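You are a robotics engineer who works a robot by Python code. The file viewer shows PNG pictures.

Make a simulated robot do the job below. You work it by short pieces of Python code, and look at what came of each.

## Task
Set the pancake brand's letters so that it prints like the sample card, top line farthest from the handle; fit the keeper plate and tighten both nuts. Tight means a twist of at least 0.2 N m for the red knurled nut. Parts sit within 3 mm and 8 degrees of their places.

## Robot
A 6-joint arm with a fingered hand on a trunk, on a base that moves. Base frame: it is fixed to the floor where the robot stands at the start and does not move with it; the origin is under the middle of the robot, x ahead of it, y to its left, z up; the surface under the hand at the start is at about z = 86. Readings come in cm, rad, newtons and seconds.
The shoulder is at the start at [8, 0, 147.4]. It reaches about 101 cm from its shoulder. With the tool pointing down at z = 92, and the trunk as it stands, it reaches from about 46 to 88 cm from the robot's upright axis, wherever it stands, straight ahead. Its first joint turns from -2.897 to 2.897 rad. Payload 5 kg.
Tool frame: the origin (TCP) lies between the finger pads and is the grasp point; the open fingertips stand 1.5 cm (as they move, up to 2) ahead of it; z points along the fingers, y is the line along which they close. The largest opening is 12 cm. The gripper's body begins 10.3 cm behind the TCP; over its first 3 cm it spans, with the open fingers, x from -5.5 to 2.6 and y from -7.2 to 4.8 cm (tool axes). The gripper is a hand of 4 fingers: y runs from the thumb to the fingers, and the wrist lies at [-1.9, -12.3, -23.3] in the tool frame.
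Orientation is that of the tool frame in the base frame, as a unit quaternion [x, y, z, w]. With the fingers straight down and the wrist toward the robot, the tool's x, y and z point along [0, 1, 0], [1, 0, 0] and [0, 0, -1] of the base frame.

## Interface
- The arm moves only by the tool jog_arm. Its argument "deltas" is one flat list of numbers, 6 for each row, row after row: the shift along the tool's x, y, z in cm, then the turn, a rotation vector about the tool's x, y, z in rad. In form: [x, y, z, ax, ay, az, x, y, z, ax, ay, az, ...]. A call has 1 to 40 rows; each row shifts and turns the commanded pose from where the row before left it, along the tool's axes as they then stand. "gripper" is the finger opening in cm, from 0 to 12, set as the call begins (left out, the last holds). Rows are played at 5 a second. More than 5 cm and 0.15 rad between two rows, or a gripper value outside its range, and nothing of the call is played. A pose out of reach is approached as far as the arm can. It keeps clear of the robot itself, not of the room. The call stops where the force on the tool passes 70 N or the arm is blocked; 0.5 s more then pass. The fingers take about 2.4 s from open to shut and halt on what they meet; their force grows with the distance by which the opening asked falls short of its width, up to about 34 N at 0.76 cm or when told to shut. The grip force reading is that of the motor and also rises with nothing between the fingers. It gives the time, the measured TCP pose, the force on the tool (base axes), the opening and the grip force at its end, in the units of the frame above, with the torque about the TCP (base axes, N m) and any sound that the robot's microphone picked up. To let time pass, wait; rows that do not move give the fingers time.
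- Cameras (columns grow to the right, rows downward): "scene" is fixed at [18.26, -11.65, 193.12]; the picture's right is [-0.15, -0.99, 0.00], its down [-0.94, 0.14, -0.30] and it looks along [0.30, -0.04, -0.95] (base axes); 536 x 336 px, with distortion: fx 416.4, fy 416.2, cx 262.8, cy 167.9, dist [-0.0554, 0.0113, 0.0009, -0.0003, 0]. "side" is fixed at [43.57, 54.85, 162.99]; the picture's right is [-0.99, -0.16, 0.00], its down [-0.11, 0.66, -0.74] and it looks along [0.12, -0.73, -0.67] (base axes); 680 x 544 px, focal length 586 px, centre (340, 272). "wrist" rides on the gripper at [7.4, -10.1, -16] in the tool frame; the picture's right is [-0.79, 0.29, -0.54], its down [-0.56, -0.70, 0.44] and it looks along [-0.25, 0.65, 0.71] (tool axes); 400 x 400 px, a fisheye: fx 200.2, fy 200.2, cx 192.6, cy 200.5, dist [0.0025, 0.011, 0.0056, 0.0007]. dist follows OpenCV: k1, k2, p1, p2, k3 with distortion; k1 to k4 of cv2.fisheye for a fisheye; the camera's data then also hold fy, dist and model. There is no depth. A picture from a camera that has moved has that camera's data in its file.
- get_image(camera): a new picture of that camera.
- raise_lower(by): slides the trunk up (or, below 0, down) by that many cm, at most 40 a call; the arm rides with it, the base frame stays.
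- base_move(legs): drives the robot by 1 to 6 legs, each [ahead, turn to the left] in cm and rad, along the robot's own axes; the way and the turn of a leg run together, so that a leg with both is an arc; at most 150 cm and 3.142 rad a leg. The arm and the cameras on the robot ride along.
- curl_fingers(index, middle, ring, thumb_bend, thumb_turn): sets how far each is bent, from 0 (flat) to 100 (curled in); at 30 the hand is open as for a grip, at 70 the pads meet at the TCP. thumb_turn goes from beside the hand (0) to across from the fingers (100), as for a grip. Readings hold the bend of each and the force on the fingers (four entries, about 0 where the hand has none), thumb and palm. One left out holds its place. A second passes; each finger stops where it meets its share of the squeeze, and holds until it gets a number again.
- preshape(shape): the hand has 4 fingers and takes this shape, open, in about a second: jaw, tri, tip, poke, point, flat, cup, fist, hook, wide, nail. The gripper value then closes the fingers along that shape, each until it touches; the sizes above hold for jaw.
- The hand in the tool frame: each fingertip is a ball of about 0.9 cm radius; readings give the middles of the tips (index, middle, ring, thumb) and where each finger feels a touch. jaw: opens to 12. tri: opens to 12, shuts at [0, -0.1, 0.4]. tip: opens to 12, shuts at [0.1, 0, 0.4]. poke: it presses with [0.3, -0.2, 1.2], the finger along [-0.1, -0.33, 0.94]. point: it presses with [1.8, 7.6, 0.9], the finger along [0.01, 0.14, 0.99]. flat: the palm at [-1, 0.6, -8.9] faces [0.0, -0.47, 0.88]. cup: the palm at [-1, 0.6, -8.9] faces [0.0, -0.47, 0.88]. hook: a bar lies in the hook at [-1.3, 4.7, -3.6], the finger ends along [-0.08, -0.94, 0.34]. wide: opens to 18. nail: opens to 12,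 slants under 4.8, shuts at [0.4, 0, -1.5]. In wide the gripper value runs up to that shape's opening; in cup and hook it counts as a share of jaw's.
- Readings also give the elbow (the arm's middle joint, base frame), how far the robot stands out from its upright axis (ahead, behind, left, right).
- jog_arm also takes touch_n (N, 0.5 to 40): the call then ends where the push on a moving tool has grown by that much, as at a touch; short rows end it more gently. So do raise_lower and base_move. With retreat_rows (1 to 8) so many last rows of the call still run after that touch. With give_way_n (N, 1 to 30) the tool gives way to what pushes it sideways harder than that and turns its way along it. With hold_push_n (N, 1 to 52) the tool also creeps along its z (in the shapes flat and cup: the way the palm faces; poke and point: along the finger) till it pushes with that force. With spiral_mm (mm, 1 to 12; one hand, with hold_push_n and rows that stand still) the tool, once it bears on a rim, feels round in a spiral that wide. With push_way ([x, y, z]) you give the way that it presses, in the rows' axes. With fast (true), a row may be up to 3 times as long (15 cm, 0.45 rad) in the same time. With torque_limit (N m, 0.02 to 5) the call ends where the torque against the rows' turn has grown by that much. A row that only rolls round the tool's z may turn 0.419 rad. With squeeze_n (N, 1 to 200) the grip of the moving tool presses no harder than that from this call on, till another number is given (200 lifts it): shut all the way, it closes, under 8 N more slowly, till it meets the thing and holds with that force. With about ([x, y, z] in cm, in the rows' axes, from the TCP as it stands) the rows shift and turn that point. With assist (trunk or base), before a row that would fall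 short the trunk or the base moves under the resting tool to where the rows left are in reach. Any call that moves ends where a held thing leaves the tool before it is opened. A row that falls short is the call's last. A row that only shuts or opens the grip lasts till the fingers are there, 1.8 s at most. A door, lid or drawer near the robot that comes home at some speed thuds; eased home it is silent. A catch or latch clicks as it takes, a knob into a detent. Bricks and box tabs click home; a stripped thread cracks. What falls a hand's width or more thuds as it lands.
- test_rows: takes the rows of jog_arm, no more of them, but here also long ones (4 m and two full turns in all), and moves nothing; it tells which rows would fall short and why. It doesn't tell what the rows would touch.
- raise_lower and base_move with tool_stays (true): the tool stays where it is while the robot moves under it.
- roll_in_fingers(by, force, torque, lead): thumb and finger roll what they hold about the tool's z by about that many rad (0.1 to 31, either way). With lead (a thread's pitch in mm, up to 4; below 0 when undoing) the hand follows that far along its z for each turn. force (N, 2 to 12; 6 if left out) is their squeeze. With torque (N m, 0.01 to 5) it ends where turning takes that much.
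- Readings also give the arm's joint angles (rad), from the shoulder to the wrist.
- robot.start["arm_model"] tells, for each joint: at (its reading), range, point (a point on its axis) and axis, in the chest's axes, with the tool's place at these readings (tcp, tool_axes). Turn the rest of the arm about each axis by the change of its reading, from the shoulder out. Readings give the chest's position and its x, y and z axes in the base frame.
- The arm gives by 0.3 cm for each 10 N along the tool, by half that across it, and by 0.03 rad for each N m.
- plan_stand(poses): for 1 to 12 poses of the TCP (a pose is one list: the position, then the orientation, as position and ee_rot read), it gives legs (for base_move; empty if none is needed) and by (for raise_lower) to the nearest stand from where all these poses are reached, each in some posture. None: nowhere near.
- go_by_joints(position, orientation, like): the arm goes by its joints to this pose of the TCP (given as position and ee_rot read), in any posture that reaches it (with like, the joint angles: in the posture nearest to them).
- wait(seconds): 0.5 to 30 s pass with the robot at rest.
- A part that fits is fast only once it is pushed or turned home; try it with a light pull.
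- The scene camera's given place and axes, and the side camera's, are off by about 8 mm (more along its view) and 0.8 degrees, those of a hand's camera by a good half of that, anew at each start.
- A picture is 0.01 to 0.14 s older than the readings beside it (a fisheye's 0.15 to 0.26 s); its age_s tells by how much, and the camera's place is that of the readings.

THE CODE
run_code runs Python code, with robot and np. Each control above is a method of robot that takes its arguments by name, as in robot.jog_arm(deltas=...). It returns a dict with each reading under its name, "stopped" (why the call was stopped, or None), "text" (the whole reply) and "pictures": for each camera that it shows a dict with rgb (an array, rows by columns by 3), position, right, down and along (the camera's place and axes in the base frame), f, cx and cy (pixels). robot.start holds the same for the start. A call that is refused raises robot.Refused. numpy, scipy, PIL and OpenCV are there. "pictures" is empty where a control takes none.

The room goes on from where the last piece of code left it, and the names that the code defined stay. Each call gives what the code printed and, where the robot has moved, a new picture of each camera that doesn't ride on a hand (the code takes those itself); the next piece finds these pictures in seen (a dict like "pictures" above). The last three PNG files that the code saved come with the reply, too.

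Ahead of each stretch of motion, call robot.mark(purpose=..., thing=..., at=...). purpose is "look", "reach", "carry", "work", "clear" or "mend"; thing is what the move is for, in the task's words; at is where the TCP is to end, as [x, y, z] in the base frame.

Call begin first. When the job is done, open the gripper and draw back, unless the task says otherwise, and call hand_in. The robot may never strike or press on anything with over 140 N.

Request:
begin()

```text
The code runs in /workdir/runs/start0.
time_s: 0.0
position: [49.74, -55.62, 117.07]
ee_rot: [0.707, 0.707, -0.001, 0.0]
ft_force: [0.2, -0.5, 0.2]
moment: [-0.03, 0.01, -0.02]
opening: 11.96
grasp_force: 0.0
shape: jaw
bend: [30.0, 30.0, 30.0, 30.0, 97.0]
finger forces: [0.0, 0.0, 0.0, 0.0, 0.0, 0.1]
fingertips: [[0.86, 6.79, 0.41], [-1.35, 6.9, 0.54], [-3.68, 6.92, 0.05], [0.03, -6.9, 0.19]]
joint angles: [1.098, 0.894, 0.0, 1.262, 0.579, -1.785, -0.862]
elbow: [23.67, -30.28, 124.84]
trunk travel left (down, up): [-75.3, 8.7]
robot x, y, heading: [0.27, 0.62, 0.001]
stands out: [58.9, 29.6, 33.8, 63.0]
chest position: [-0.0, -0.09, 147.35]
chest axes: [[1.0, 0.0, -0.0001], [0.0, 1.0, 0.0002], [0.0001, -0.0002, 1.0]]
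at 0 s; pictures: scene, side
```

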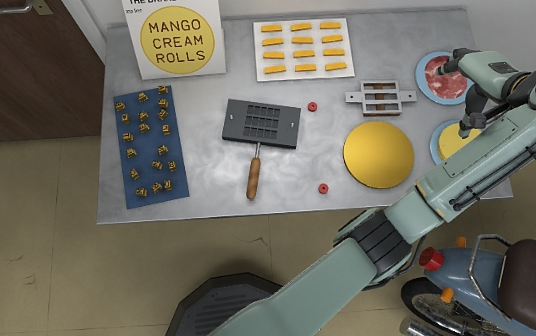

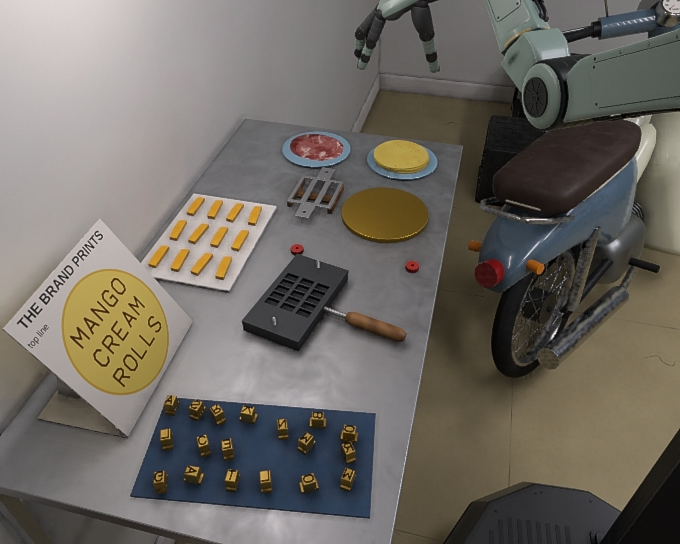

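```python
import cv2, json
from PIL import Image
print(robot.start.keys())
for k,v in robot.start.items():
    if k not in('pictures',): print(k, v)
for c,p in robot.start['pictures'].items():
    print(c,{k:v for k,v in p.items() if k!='rgb'})
def crop(img,box,s,name):
    x0,y0,x1,y1=box
    im=cv2.resize(img[y0:y1,x0:x1],None,fx=s,fy=s,interpolation=cv2.INTER_CUBIC)
    Image.fromarray(im).save(name)
P=robot.start['pictures']
crop(P['side']['rgb'],(120,380,390,530),5,'a.png')
crop(P['side']['rgb'],(220,150,440,370),5,'b.png')
crop(P['scene']['rgb'],(100,60,430,220),4,'c.png')
```

```text
dict_keys(['stopped', 'text', 'time_s', 'position', 'ee_rot', 'ft_force', 'moment', 'opening', 'grasp_force', 'shape', 'bend', 'finger forces', 'fingertips', 'joint angles', 'elbow', 'trunk travel left (down, up)', 'robot x, y, heading', 'stands out', 'chest position', 'chest axes', 'pictures', 'arm_model'])
stopped None
text time_s: 0.0
position: [49.74, -55.62, 117.07]
ee_rot: [0.707, 0.707, -0.001, 0.0]
ft_force: [0.2, -0.5, 0.2]
moment: [-0.03, 0.01, -0.02]
opening: 11.96
grasp_force: 0.0
shape: jaw
bend: [30.0, 30.0, 30.0, 30.0, 97.0]
finger forces: [0.0, 0.0, 0.0, 0.0, 0.0, 0.1]
fingertips: [[0.86, 6.79, 0.41], [-1.35, 6.9, 0.54], [-3.68, 6.92, 0.05], [0.03, -6.9, 0.19]]
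joint angles: [1.098, 0.894, 0.0, 1.262, 0.579, -1.785, -0.862]
elbow: [23.67, -30.28, 124.84]
trunk travel left (down, up): [-75.3, 8.7]
robot x, y, heading: [0.27, 0.62, 0.001]
stands out: [58.9, 29.6, 33.8, 63.0]
chest position: [-0.0, -0.09, 147.35]
chest axes: [[1.0, 0.0, -0.0001], [0.0, 1.0, 0.0002], [0.0001, -0.0002, 1.0]]
time_s 0.0
position [49.74, -55.62, 117.07]
ee_rot [0.707, 0.707, -0.001, 0.0]
ft_force [0.2, -0.5, 0.2]
moment [-0.03, 0.01, -0.02]
opening 11.96
grasp_force 0.0
shape jaw
bend [30.0, 30.0, 30.0, 30.0, 97.0]
finger forces [0.0, 0.0, 0.0, 0.0, 0.0, 0.1]
fingertips [[0.86, 6.79, 0.41], [-1.35, 6.9, 0.54], [-3.68, 6.92, 0.05], [0.03, -6.9, 0.19]]
joint angles [1.098, 0.894, 0.0, 1.262, 0.579, -1.785, -0.862]
elbow [23.67, -30.28, 124.84]
trunk travel left (down, up) [-75.3, 8.7]
robot x, y, heading [0.27, 0.62, 0.001]
stands out [58.9, 29.6, 33.8, 63.0]
chest position [-0.0, -0.09, 147.35]
chest axes [[1.0, 0.0, -0.0001], [0.0, 1.0, 0.0002], [0.0001, -0.0002, 1.0]]
arm_model {'at': [1.09781, 0.89343, 0.0, 1.26257, 0.58032, -1.78495, -0.86254], 'range': [[-2.86234, 2.86234], [-1.15192, 2.16421], [0.0, 0.0], [0.03491, 2.56563], [-2.86234, 2.86234], [-2.00713, 2.00713], [-3.00197, 3.00197]], 'point': [[7.99, 0.03, 10.51], [7.99, 0.03, 0.01], [12.32, -8.44, -7.65], [23.55, -30.37, -22.49], [28.65, -40.35, -19.7], [37.42, -57.5, -6.94], [41.64, -57.5, -12.53]], 'axis': [[0.0001, -0.0002, -1.0], [-0.8902, -0.4555, 0.0], [0.0, 0.0, 0.0], [-0.8902, -0.4555, 0.0], [0.3797, -0.742, 0.5525], [-0.6065, -0.6506, -0.457], [0.6019, -0.0002, -0.7986]], 'slides': [False, False, False, False, False, False, False], 'tcp': [49.72, -55.56, -30.24], 'tool_axes': [[0.0, 1.0, -0.0002], [1.0, 0.0, 0.0001], [0.0001, -0.0002, -1.0]]}
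scene {'position': array([ 18.26, -11.65, 193.12]), 'right': array([-0.1452, -0.9894,  0.    ]), 'down': array([-0.9439,  0.1385, -0.2997]), 'along': array([ 0.2965, -0.0435, -0.954 ]), 'f': 416.4, 'cx': 262.8, 'cy': 167.9, 'fy': 416.2, 'dist': array([-0.0554,  0.0113,  0.0009, -0.0003,  0.    ]), 'model': 'radial', 'age_s': 0.054}
wrist {'position': array([ 39.7 , -48.39, 133.09]), 'right': array([ 0.289 , -0.7892,  0.5418]), 'down': array([-0.7007, -0.5601, -0.442 ]), 'along': array([ 0.6523, -0.2519, -0.7149]), 'f': 200.2, 'cx': 192.6, 'cy': 200.5, 'fy': 200.2, 'dist': array([0.0025, 0.011 , 0.0056, 0.0007]), 'model': 'fisheye', 'age_s': 0.223}
side {'position': array([ 43.57,  54.85, 162.99]), 'right': array([-0.9867, -0.1625,  0.    ]), 'down': array([-0.1092,  0.6631, -0.7405]), 'along': array([ 0.1204, -0.7307, -0.672 ]), 'f': 585.5, 'cx': 340.0, 'cy': 272.0, 'age_s': 0.075}
at 0 s; pictures: a.png, b.png, c.png
```

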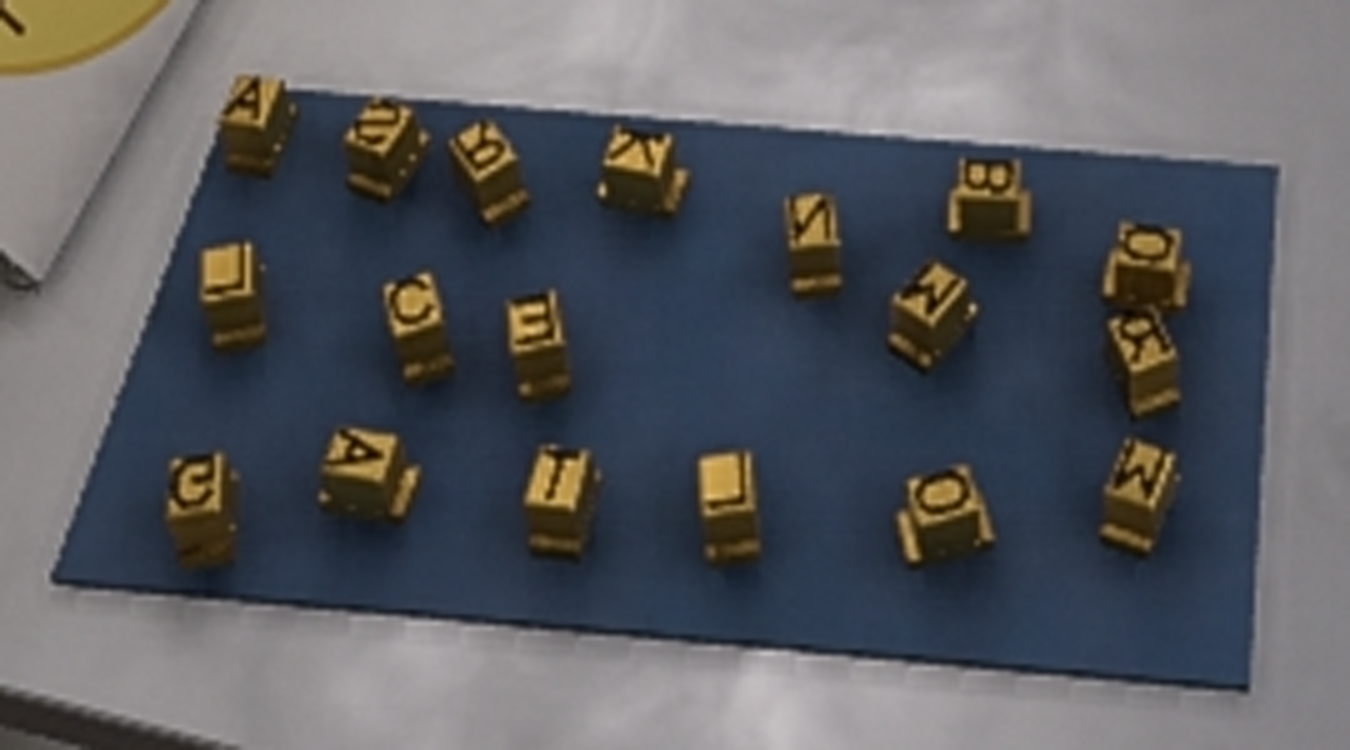

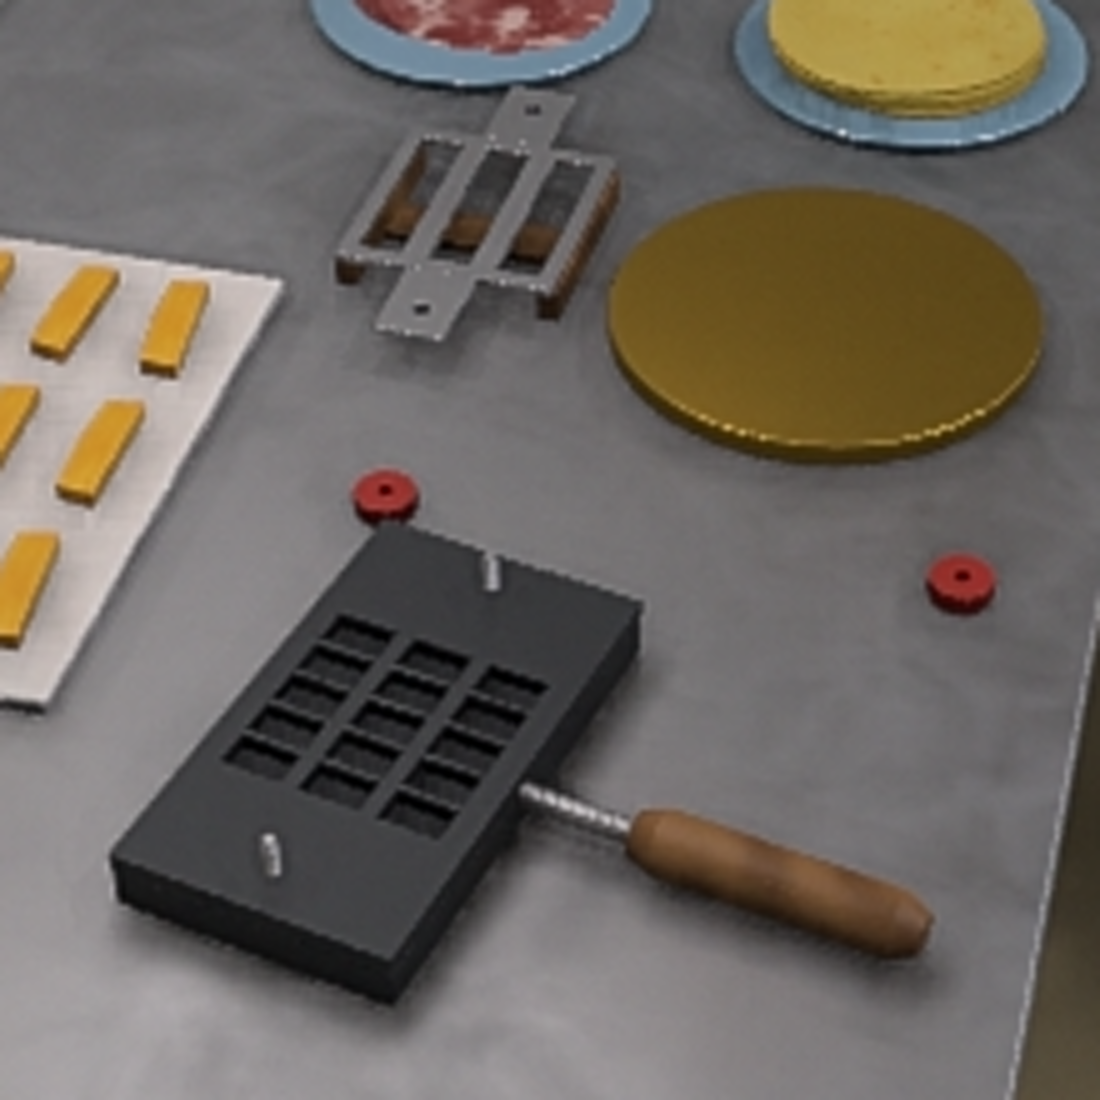

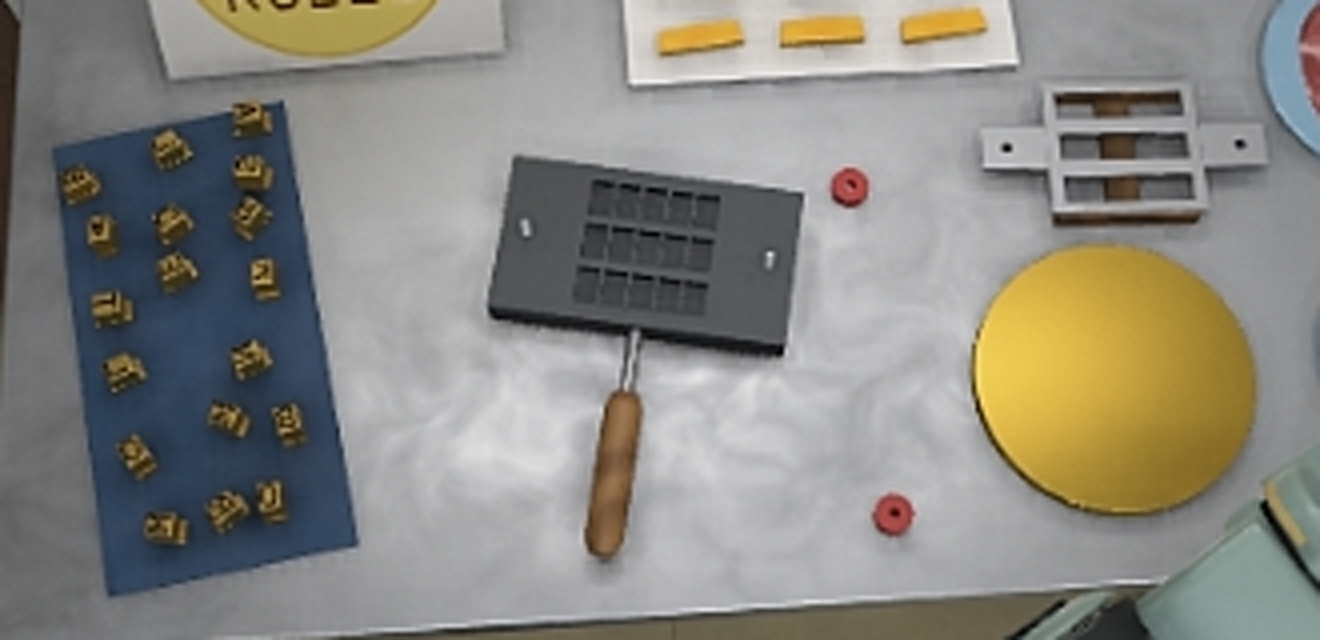

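```python
from scipy.spatial.transform import Rotation as Rot
from scipy.optimize import least_squares
def grab(cam,n=1):
    ims=[];p=None
    for i in range(n):
        r=robot.get_image(camera=cam)
        p=r['pictures'][cam]; ims.append(p['rgb'].astype(np.float32))
    p=dict(p); p['rgb']=np.clip(np.mean(ims,0)+.5,0,255).astype(np.uint8); p['f32']=np.mean(ims,0)
    p['reading']={k:v for k,v in r.items() if k not in('pictures',)}
    return p
S0={c:grab(c,12) for c in('scene','side','wrist')}
print(S0['wrist']['reading'])
crop(S0['side']['rgb'],(140,385,370,505),7,'a.png')
crop(S0['scene']['rgb'],(105,78,200,215),9,'b.png')
crop(S0['wrist']['rgb'],(0,0,400,400),3,'c.png')
```

```text
{'stopped': None, 'text': 'taken', 'taken': ''}
at 0 s; pictures: a.png, b.png, c.png
```

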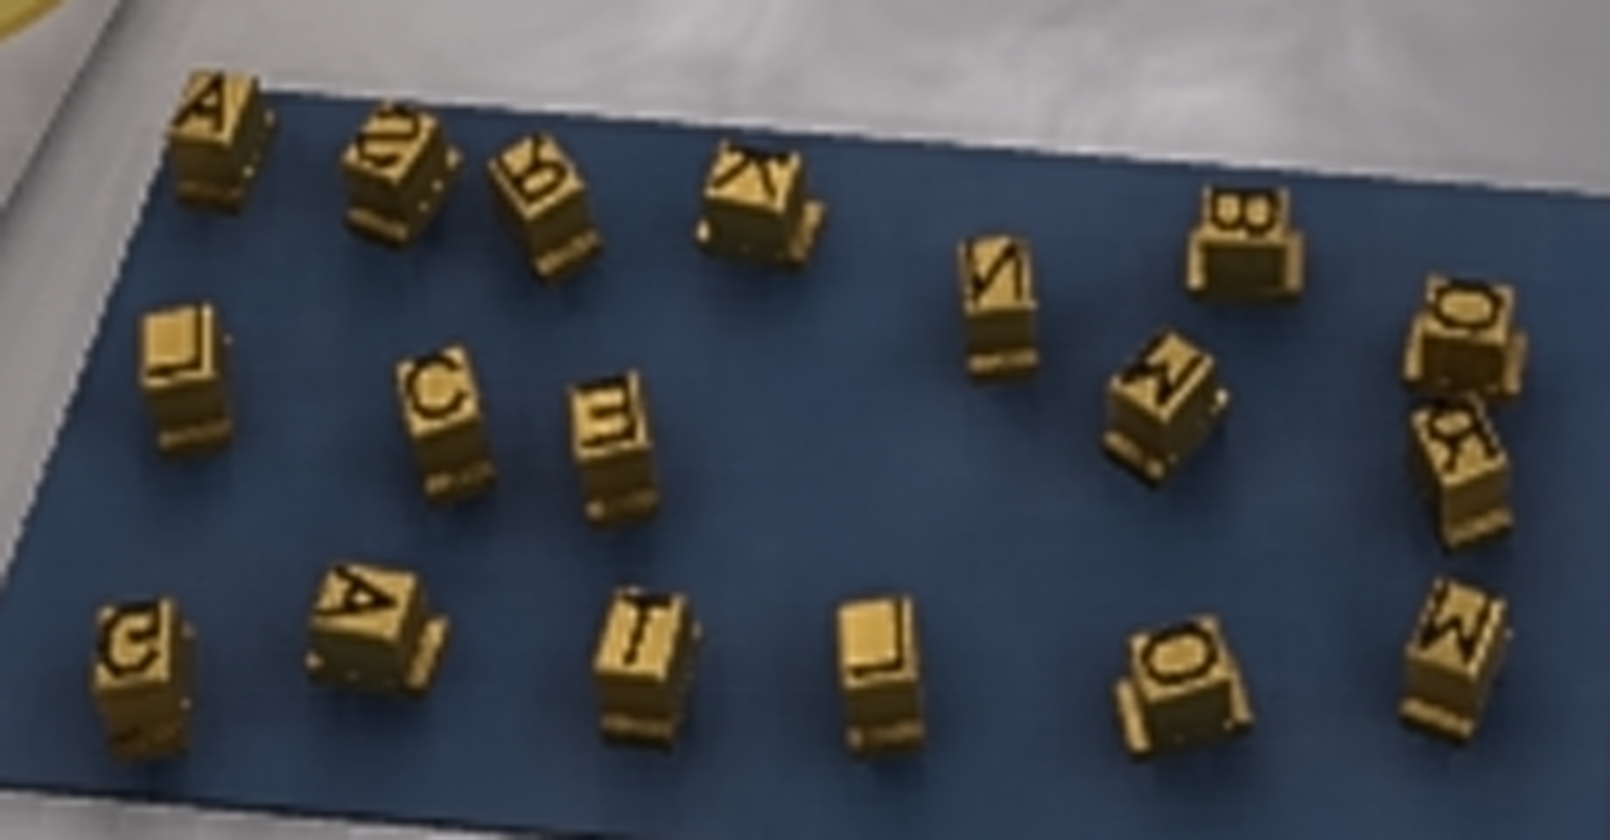

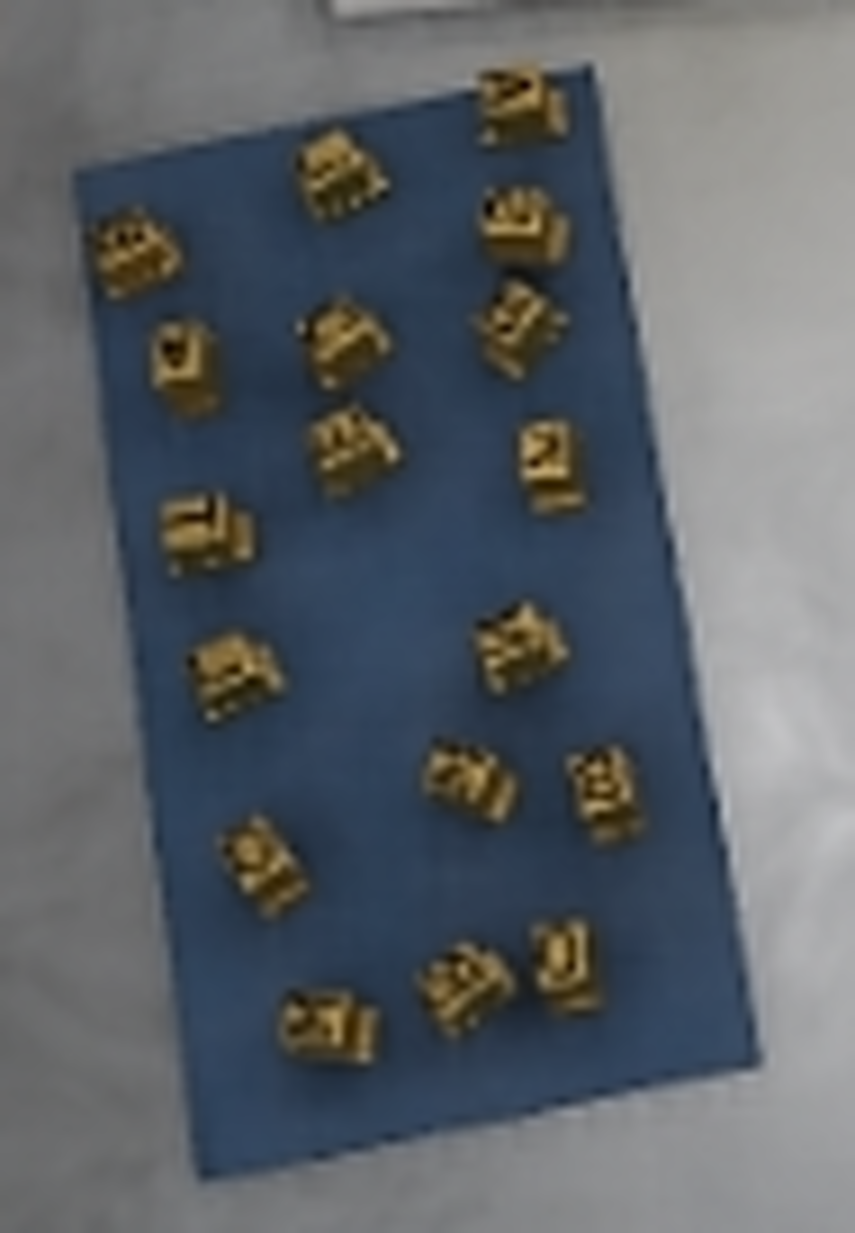

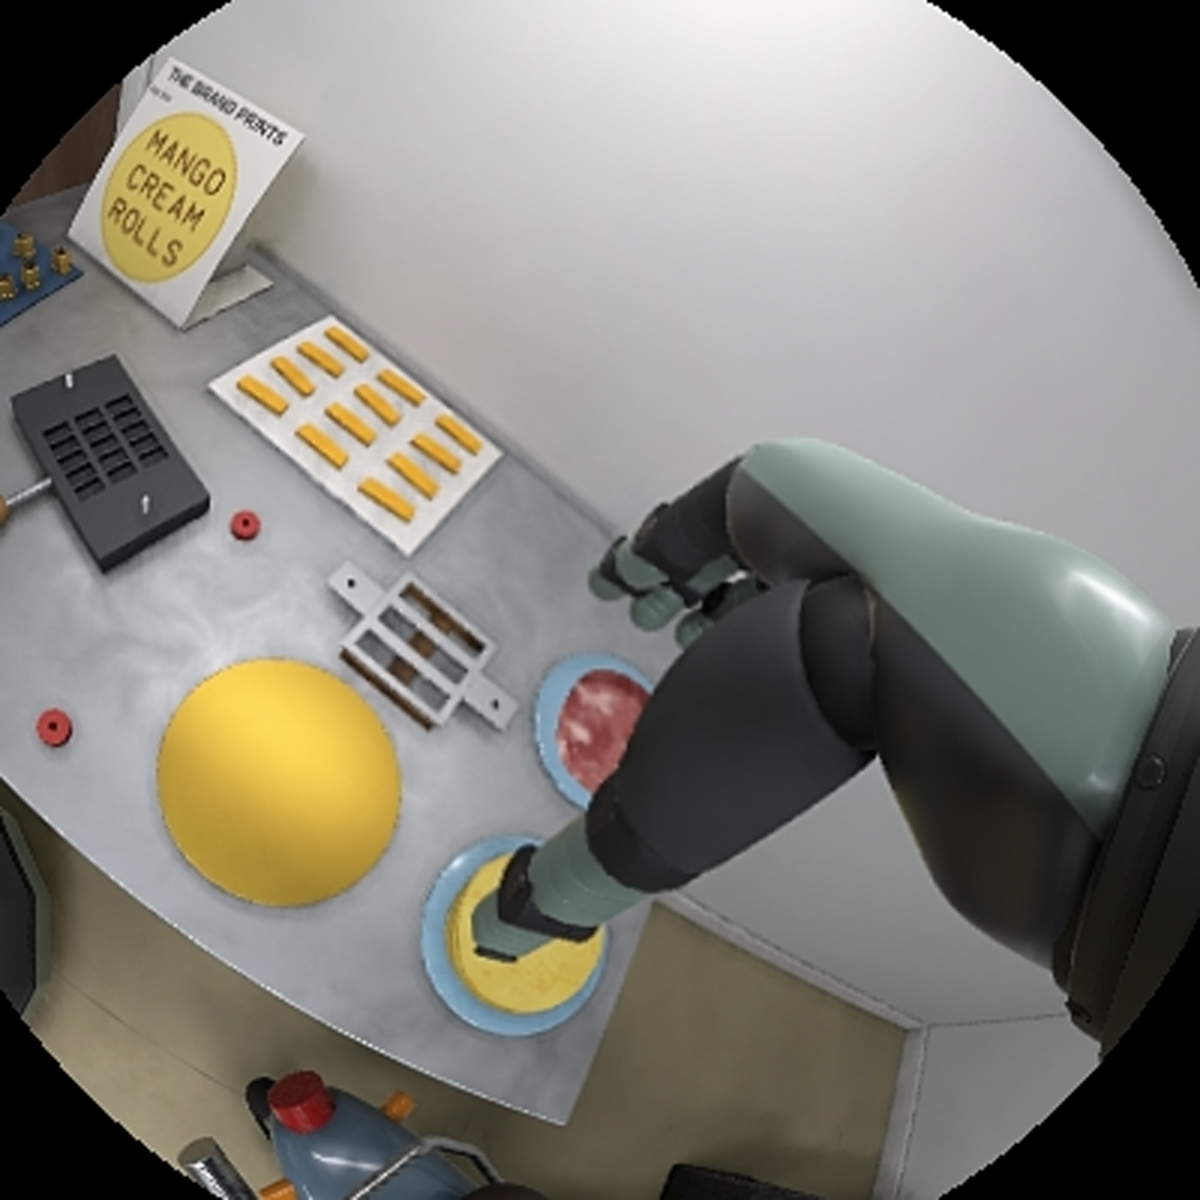

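```python
class Cam:
    def __init__(s,p):
        s.pos=np.array(p['position'],float)
        R=np.stack([p['right'],p['down'],p['along']],1).astype(float)
        u,_,vt=np.linalg.svd(R); s.R=u@vt
        s.fx=p['f']; s.fy=p.get('fy',p['f']); s.cx=p['cx']; s.cy=p['cy']
        s.dist=p.get('dist',None); s.model=p.get('model','pin')
    def copy(s):
        import copy; return copy.deepcopy(s)
    def adj(s,d):
        c=s.copy(); c.pos=s.pos+s.R@np.array(d[:3]); c.R=s.R@Rot.from_rotvec(d[3:6]).as_matrix(); return c
    def proj(s,X):
        X=np.asarray(X,float); q=(X-s.pos)@s.R
        if s.model=='fisheye':
            r=np.hypot(q[...,0],q[...,1]); th=np.arctan2(r,q[...,2]); k=s.dist
            td=th*(1+k[0]*th**2+k[1]*th**4+k[2]*th**6+k[3]*th**8)
            x=q[...,0]/np.maximum(r,1e-9)*td; y=q[...,1]/np.maximum(r,1e-9)*td
        else:
            x=q[...,0]/q[...,2]; y=q[...,1]/q[...,2]
            if s.model=='radial':
                k1,k2,p1,p2,k3=s.dist; r2=x*x+y*y; f=1+k1*r2+k2*r2*r2+k3*r2**3
                x,y=x*f+2*p1*x*y+p2*(r2+2*x*x), y*f+p1*(r2+2*y*y)+2*p2*x*y
        return np.stack([s.fx*x+s.cx,s.fy*y+s.cy],-1)
    def ray(s,uv):
        uv=np.asarray(uv,float); x=(uv[...,0]-s.cx)/s.fx; y=(uv[...,1]-s.cy)/s.fy
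        if s.model=='fisheye':
            td=np.hypot(x,y); th=td.copy(); k=s.dist
            for i in range(12): th=td/(1+k[0]*th**2+k[1]*th**4+k[2]*th**6+k[3]*th**8)
            sc=np.sin(th)/np.maximum(td,1e-9); d=np.stack([x*sc,y*sc,np.cos(th)],-1)
        else:
            if s.model=='radial':
                k1,k2,p1,p2,k3=s.dist; x0,y0=x,y
                for i in range(12):
                    r2=x*x+y*y; f=1+k1*r2+k2*r2*r2+k3*r2**3
                    x,y=(x0-2*p1*x*y-p2*(r2+2*x*x))/f,(y0-p1*(r2+2*y*y)-2*p2*x*y)/f
            d=np.stack([x,y,np.ones_like(x)],-1); d/=np.linalg.norm(d,axis=-1,keepdims=True)
        return d@s.R.T
    def onz(s,uv,z):
        d=s.ray(uv); t=(z-s.pos[2])/d[...,2]; return s.pos+d*t[...,None]
def tri(obs):
    A=np.zeros((3,3));b=np.zeros(3)
    for c,uv in obs:
        d=c.ray(uv); M=np.eye(3)-np.outer(d,d); A+=M; b+=M@c.pos
    X=np.linalg.solve(A,b); return X,[np.round(c.proj(X)-uv,2) for c,uv in obs]
def gcrop(img,box,s,name=None,step=10,pts=None,lines=None,gamma=1.0):
    x0,y0,x1,y1=box
    M=np.array([[1/s,0,x0+0.5/s-0.5],[0,1/s,y0+0.5/s-0.5]])
    src=np.clip(255*(np.asarray(img,np.float32)/255)**gamma,0,255).astype(np.float32)
    im=np.clip(cv2.warpAffine(src,M,(int((x1-x0)*s),int((y1-y0)*s)),flags=cv2.INTER_CUBIC|cv2.WARP_INVERSE_MAP),0,255).astype(np.uint8)
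    f=lambda u,v:((u-x0+.5)*s-.5,(v-y0+.5)*s-.5)
    if step:
        for u in range((x0//step+1)*step,x1,step):
            X=int(round(f(u,0)[0])); cv2.line(im,(X,0),(X,8),(0,255,255),1); cv2.putText(im,str(u),(X-12,20),0,0.4,(0,255,255),1)
            for v in range((y0//step+1)*step,y1,step):
                Y=int(round(f(0,v)[1])); cv2.circle(im,(X,Y),1,(0,255,255),-1)
        for v in range((y0//step+1)*step,y1,step):
            Y=int(round(f(0,v)[1])); cv2.line(im,(0,Y),(8,Y),(0,255,255),1); cv2.putText(im,str(v),(10,Y+4),0,0.4,(0,255,255),1)
    if pts is not None:
        for u,v in np.reshape(pts,(-1,2)):
            X,Y=f(u,v); cv2.drawMarker(im,(int(round(X)),int(round(Y))),(255,0,255),cv2.MARKER_CROSS,9,1)
    if lines is not None:
        for L in lines:
            q=np.array([f(u,v) for u,v in L]); cv2.polylines(im,[np.round(q*16).astype(np.int32)],False,(0,255,0),1,cv2.LINE_AA,4)
    if name: Image.fromarray(im).save(name)
    return im
C0={c:Cam(S0[c]) for c in S0}
gcrop(S0['side']['f32'],(230,235,430,360),8,'a.png',gamma=.7)
gcrop(S0['scene']['f32'],(210,70,430,205),7,'b.png',gamma=.8)
gcrop(S0['wrist']['f32'],(0,95,180,260),8,'c.png',gamma=.8)
```

```text
at 0 s; pictures: a.png, b.png, c.png
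```

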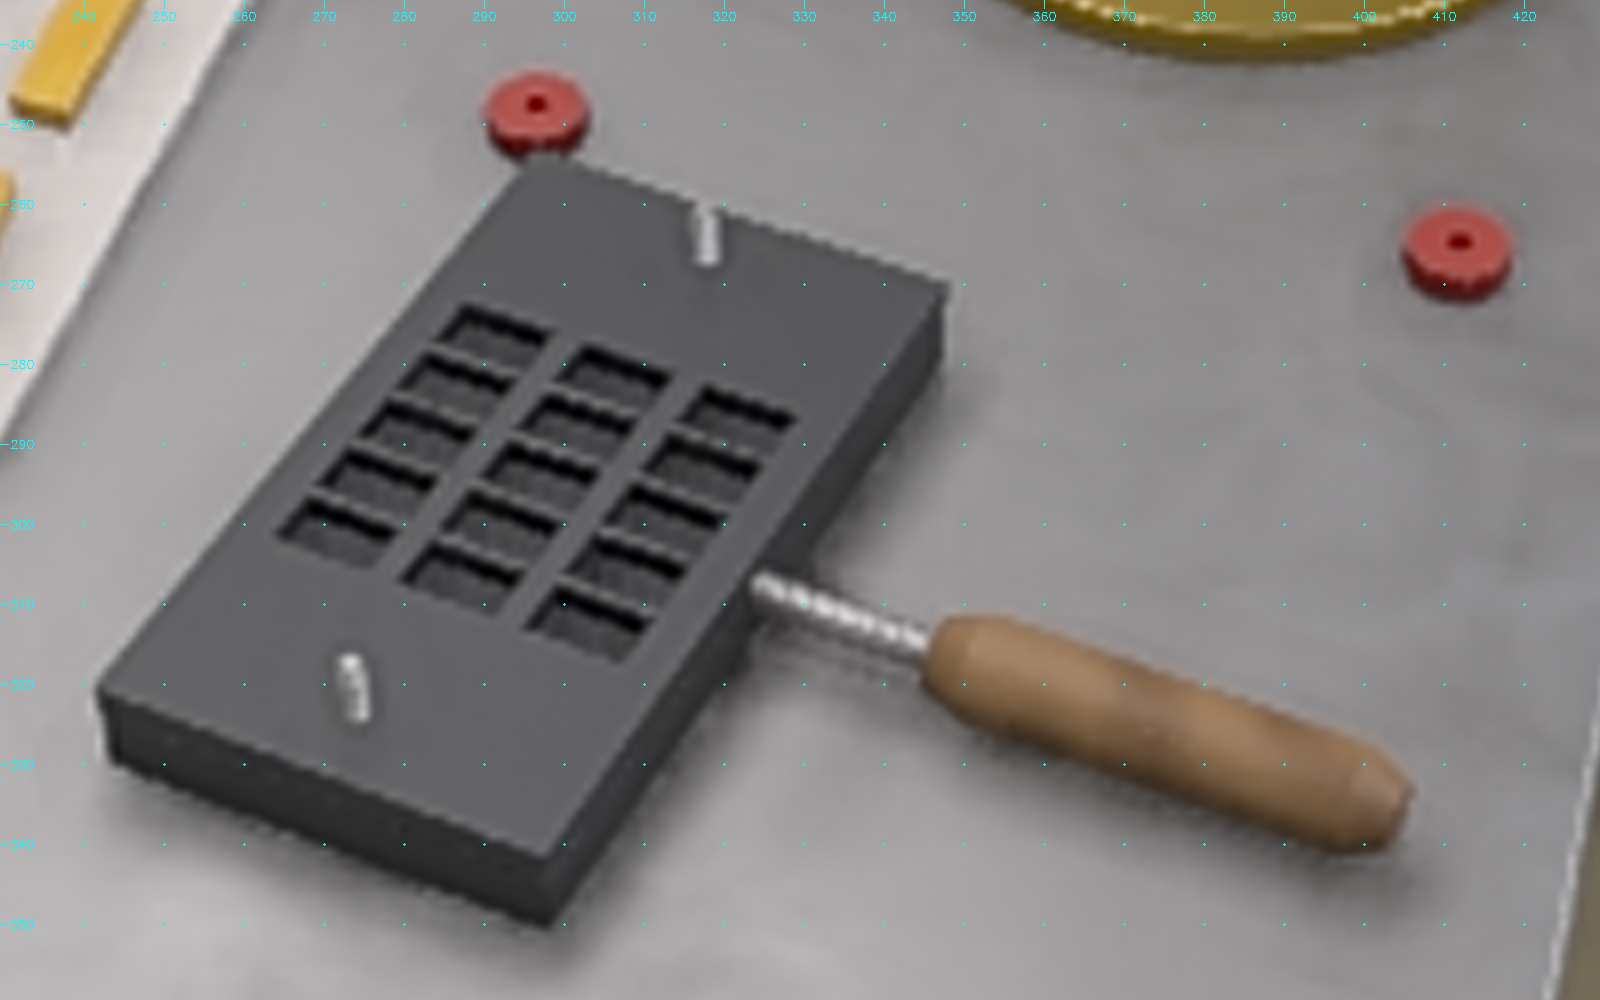

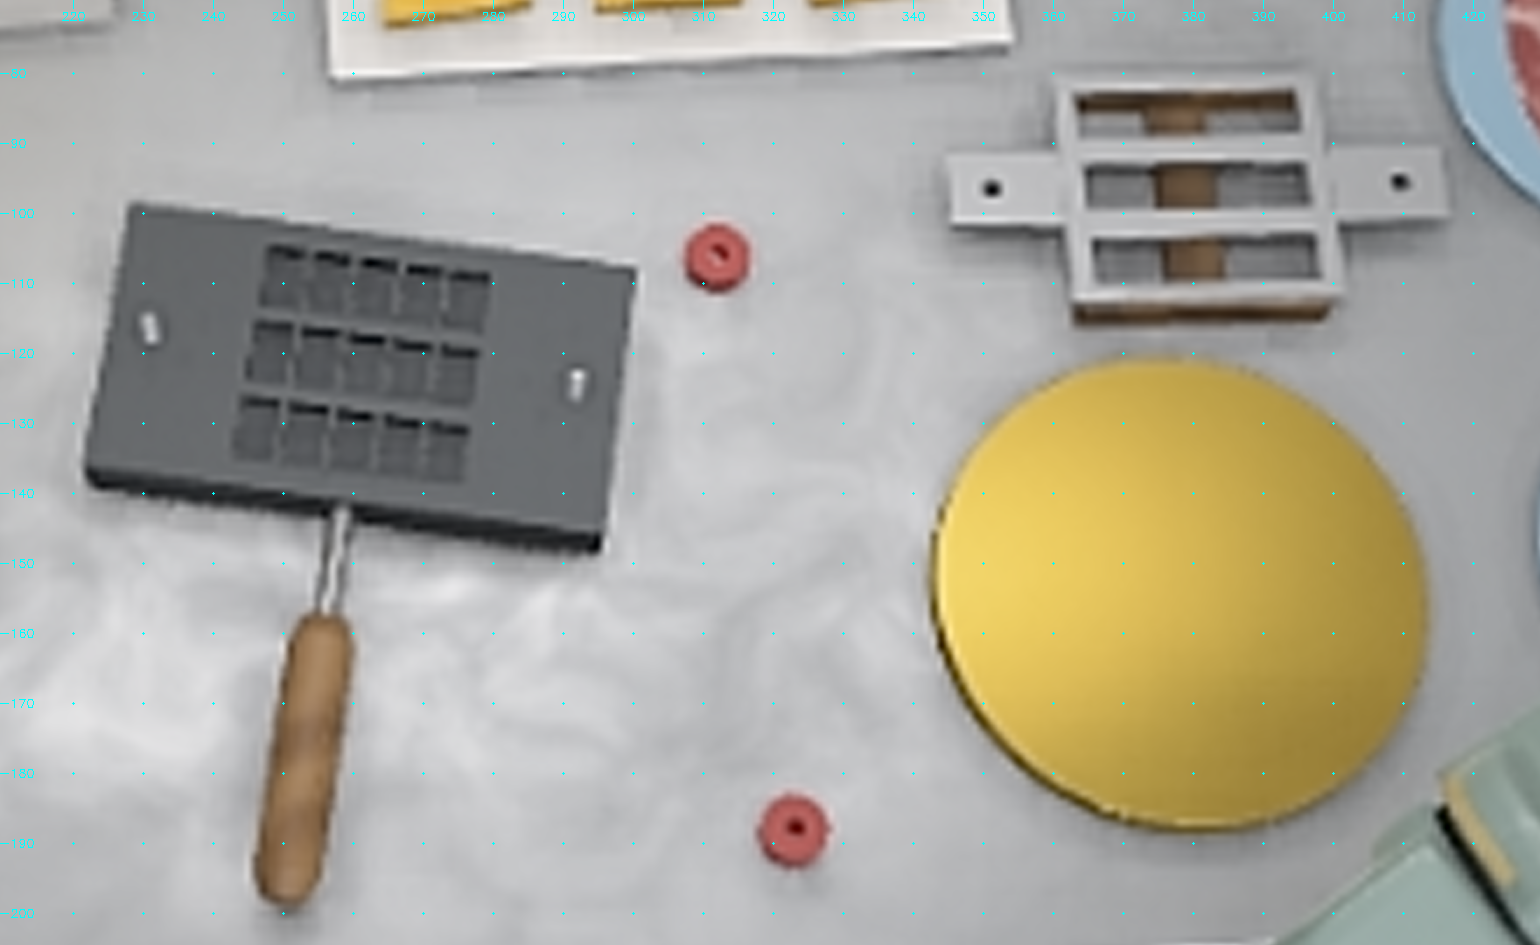

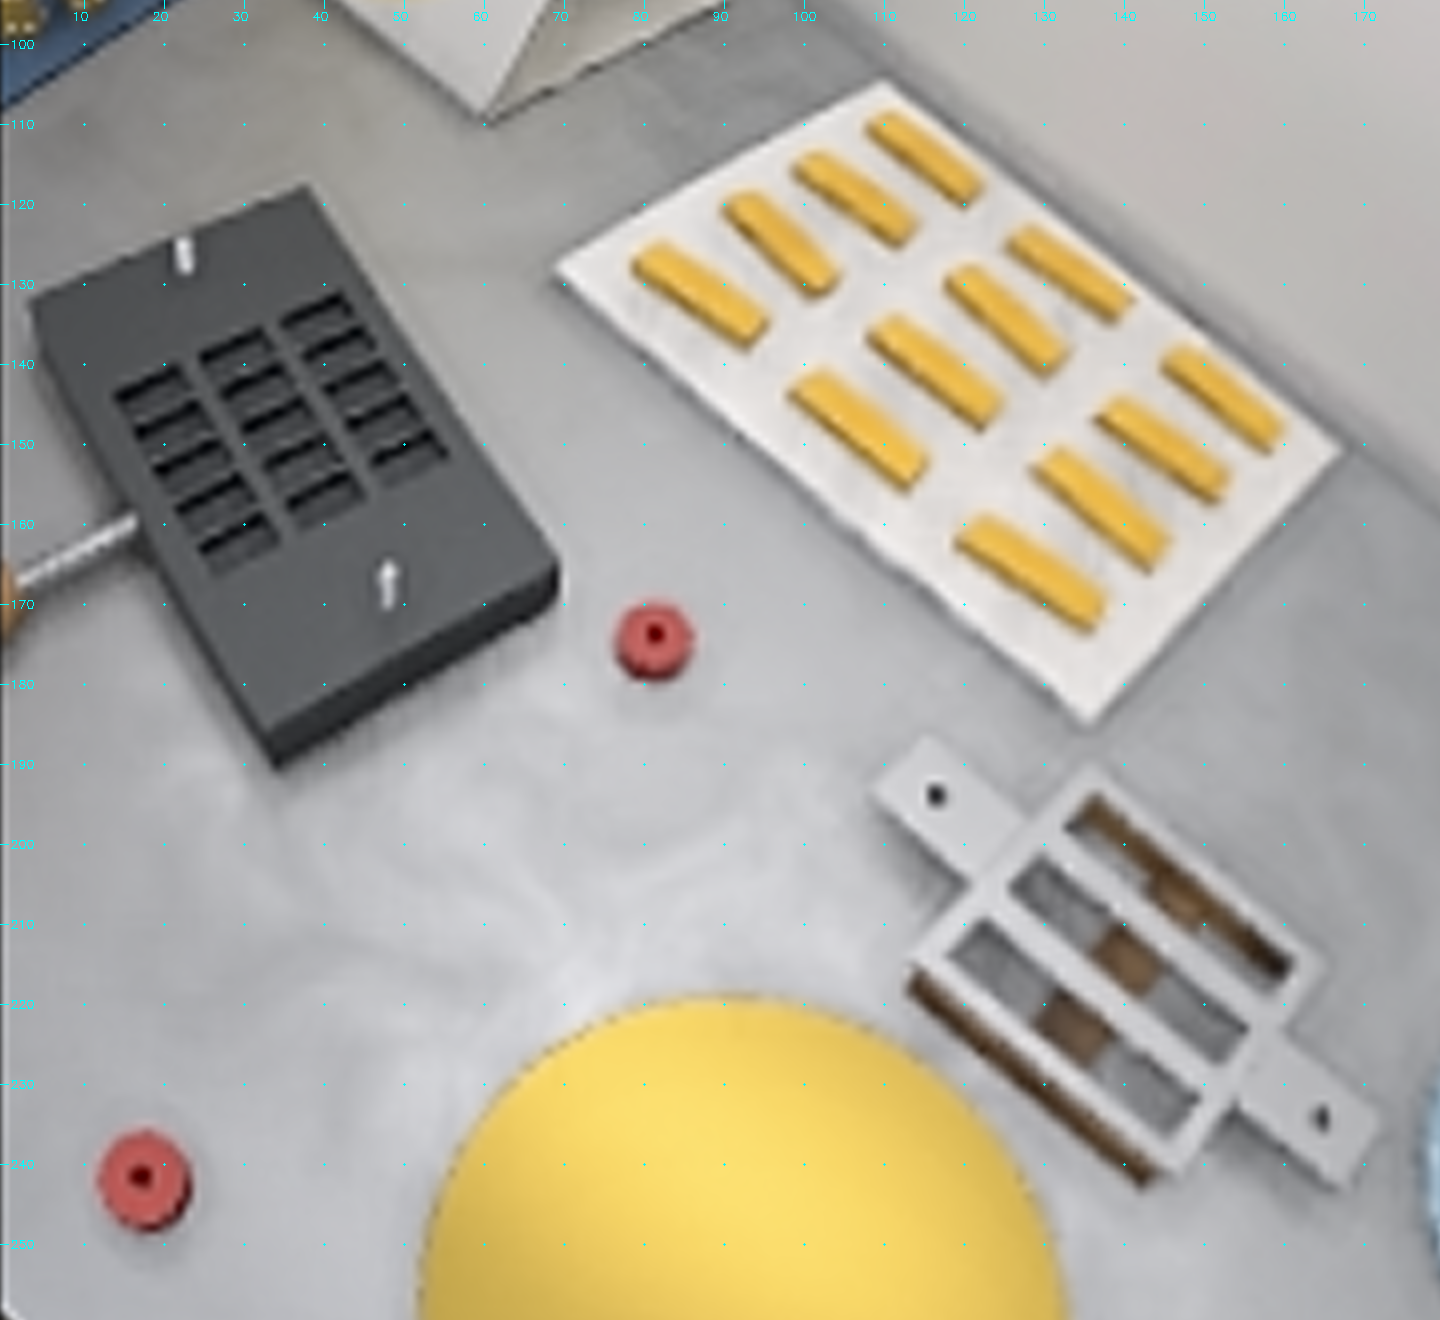

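```python
gcrop(S0['side']['f32'],(130,155,370,300),6.5,'a.png',gamma=.8)
gcrop(S0['scene']['f32'],(90,0,370,230),5,'b.png',gamma=.8)
gcrop(S0['side']['f32'],(0,210,400,530),4,'c.png',gamma=.8,step=20)
```

```text
at 0 s; pictures: a.png, b.png, c.png
```

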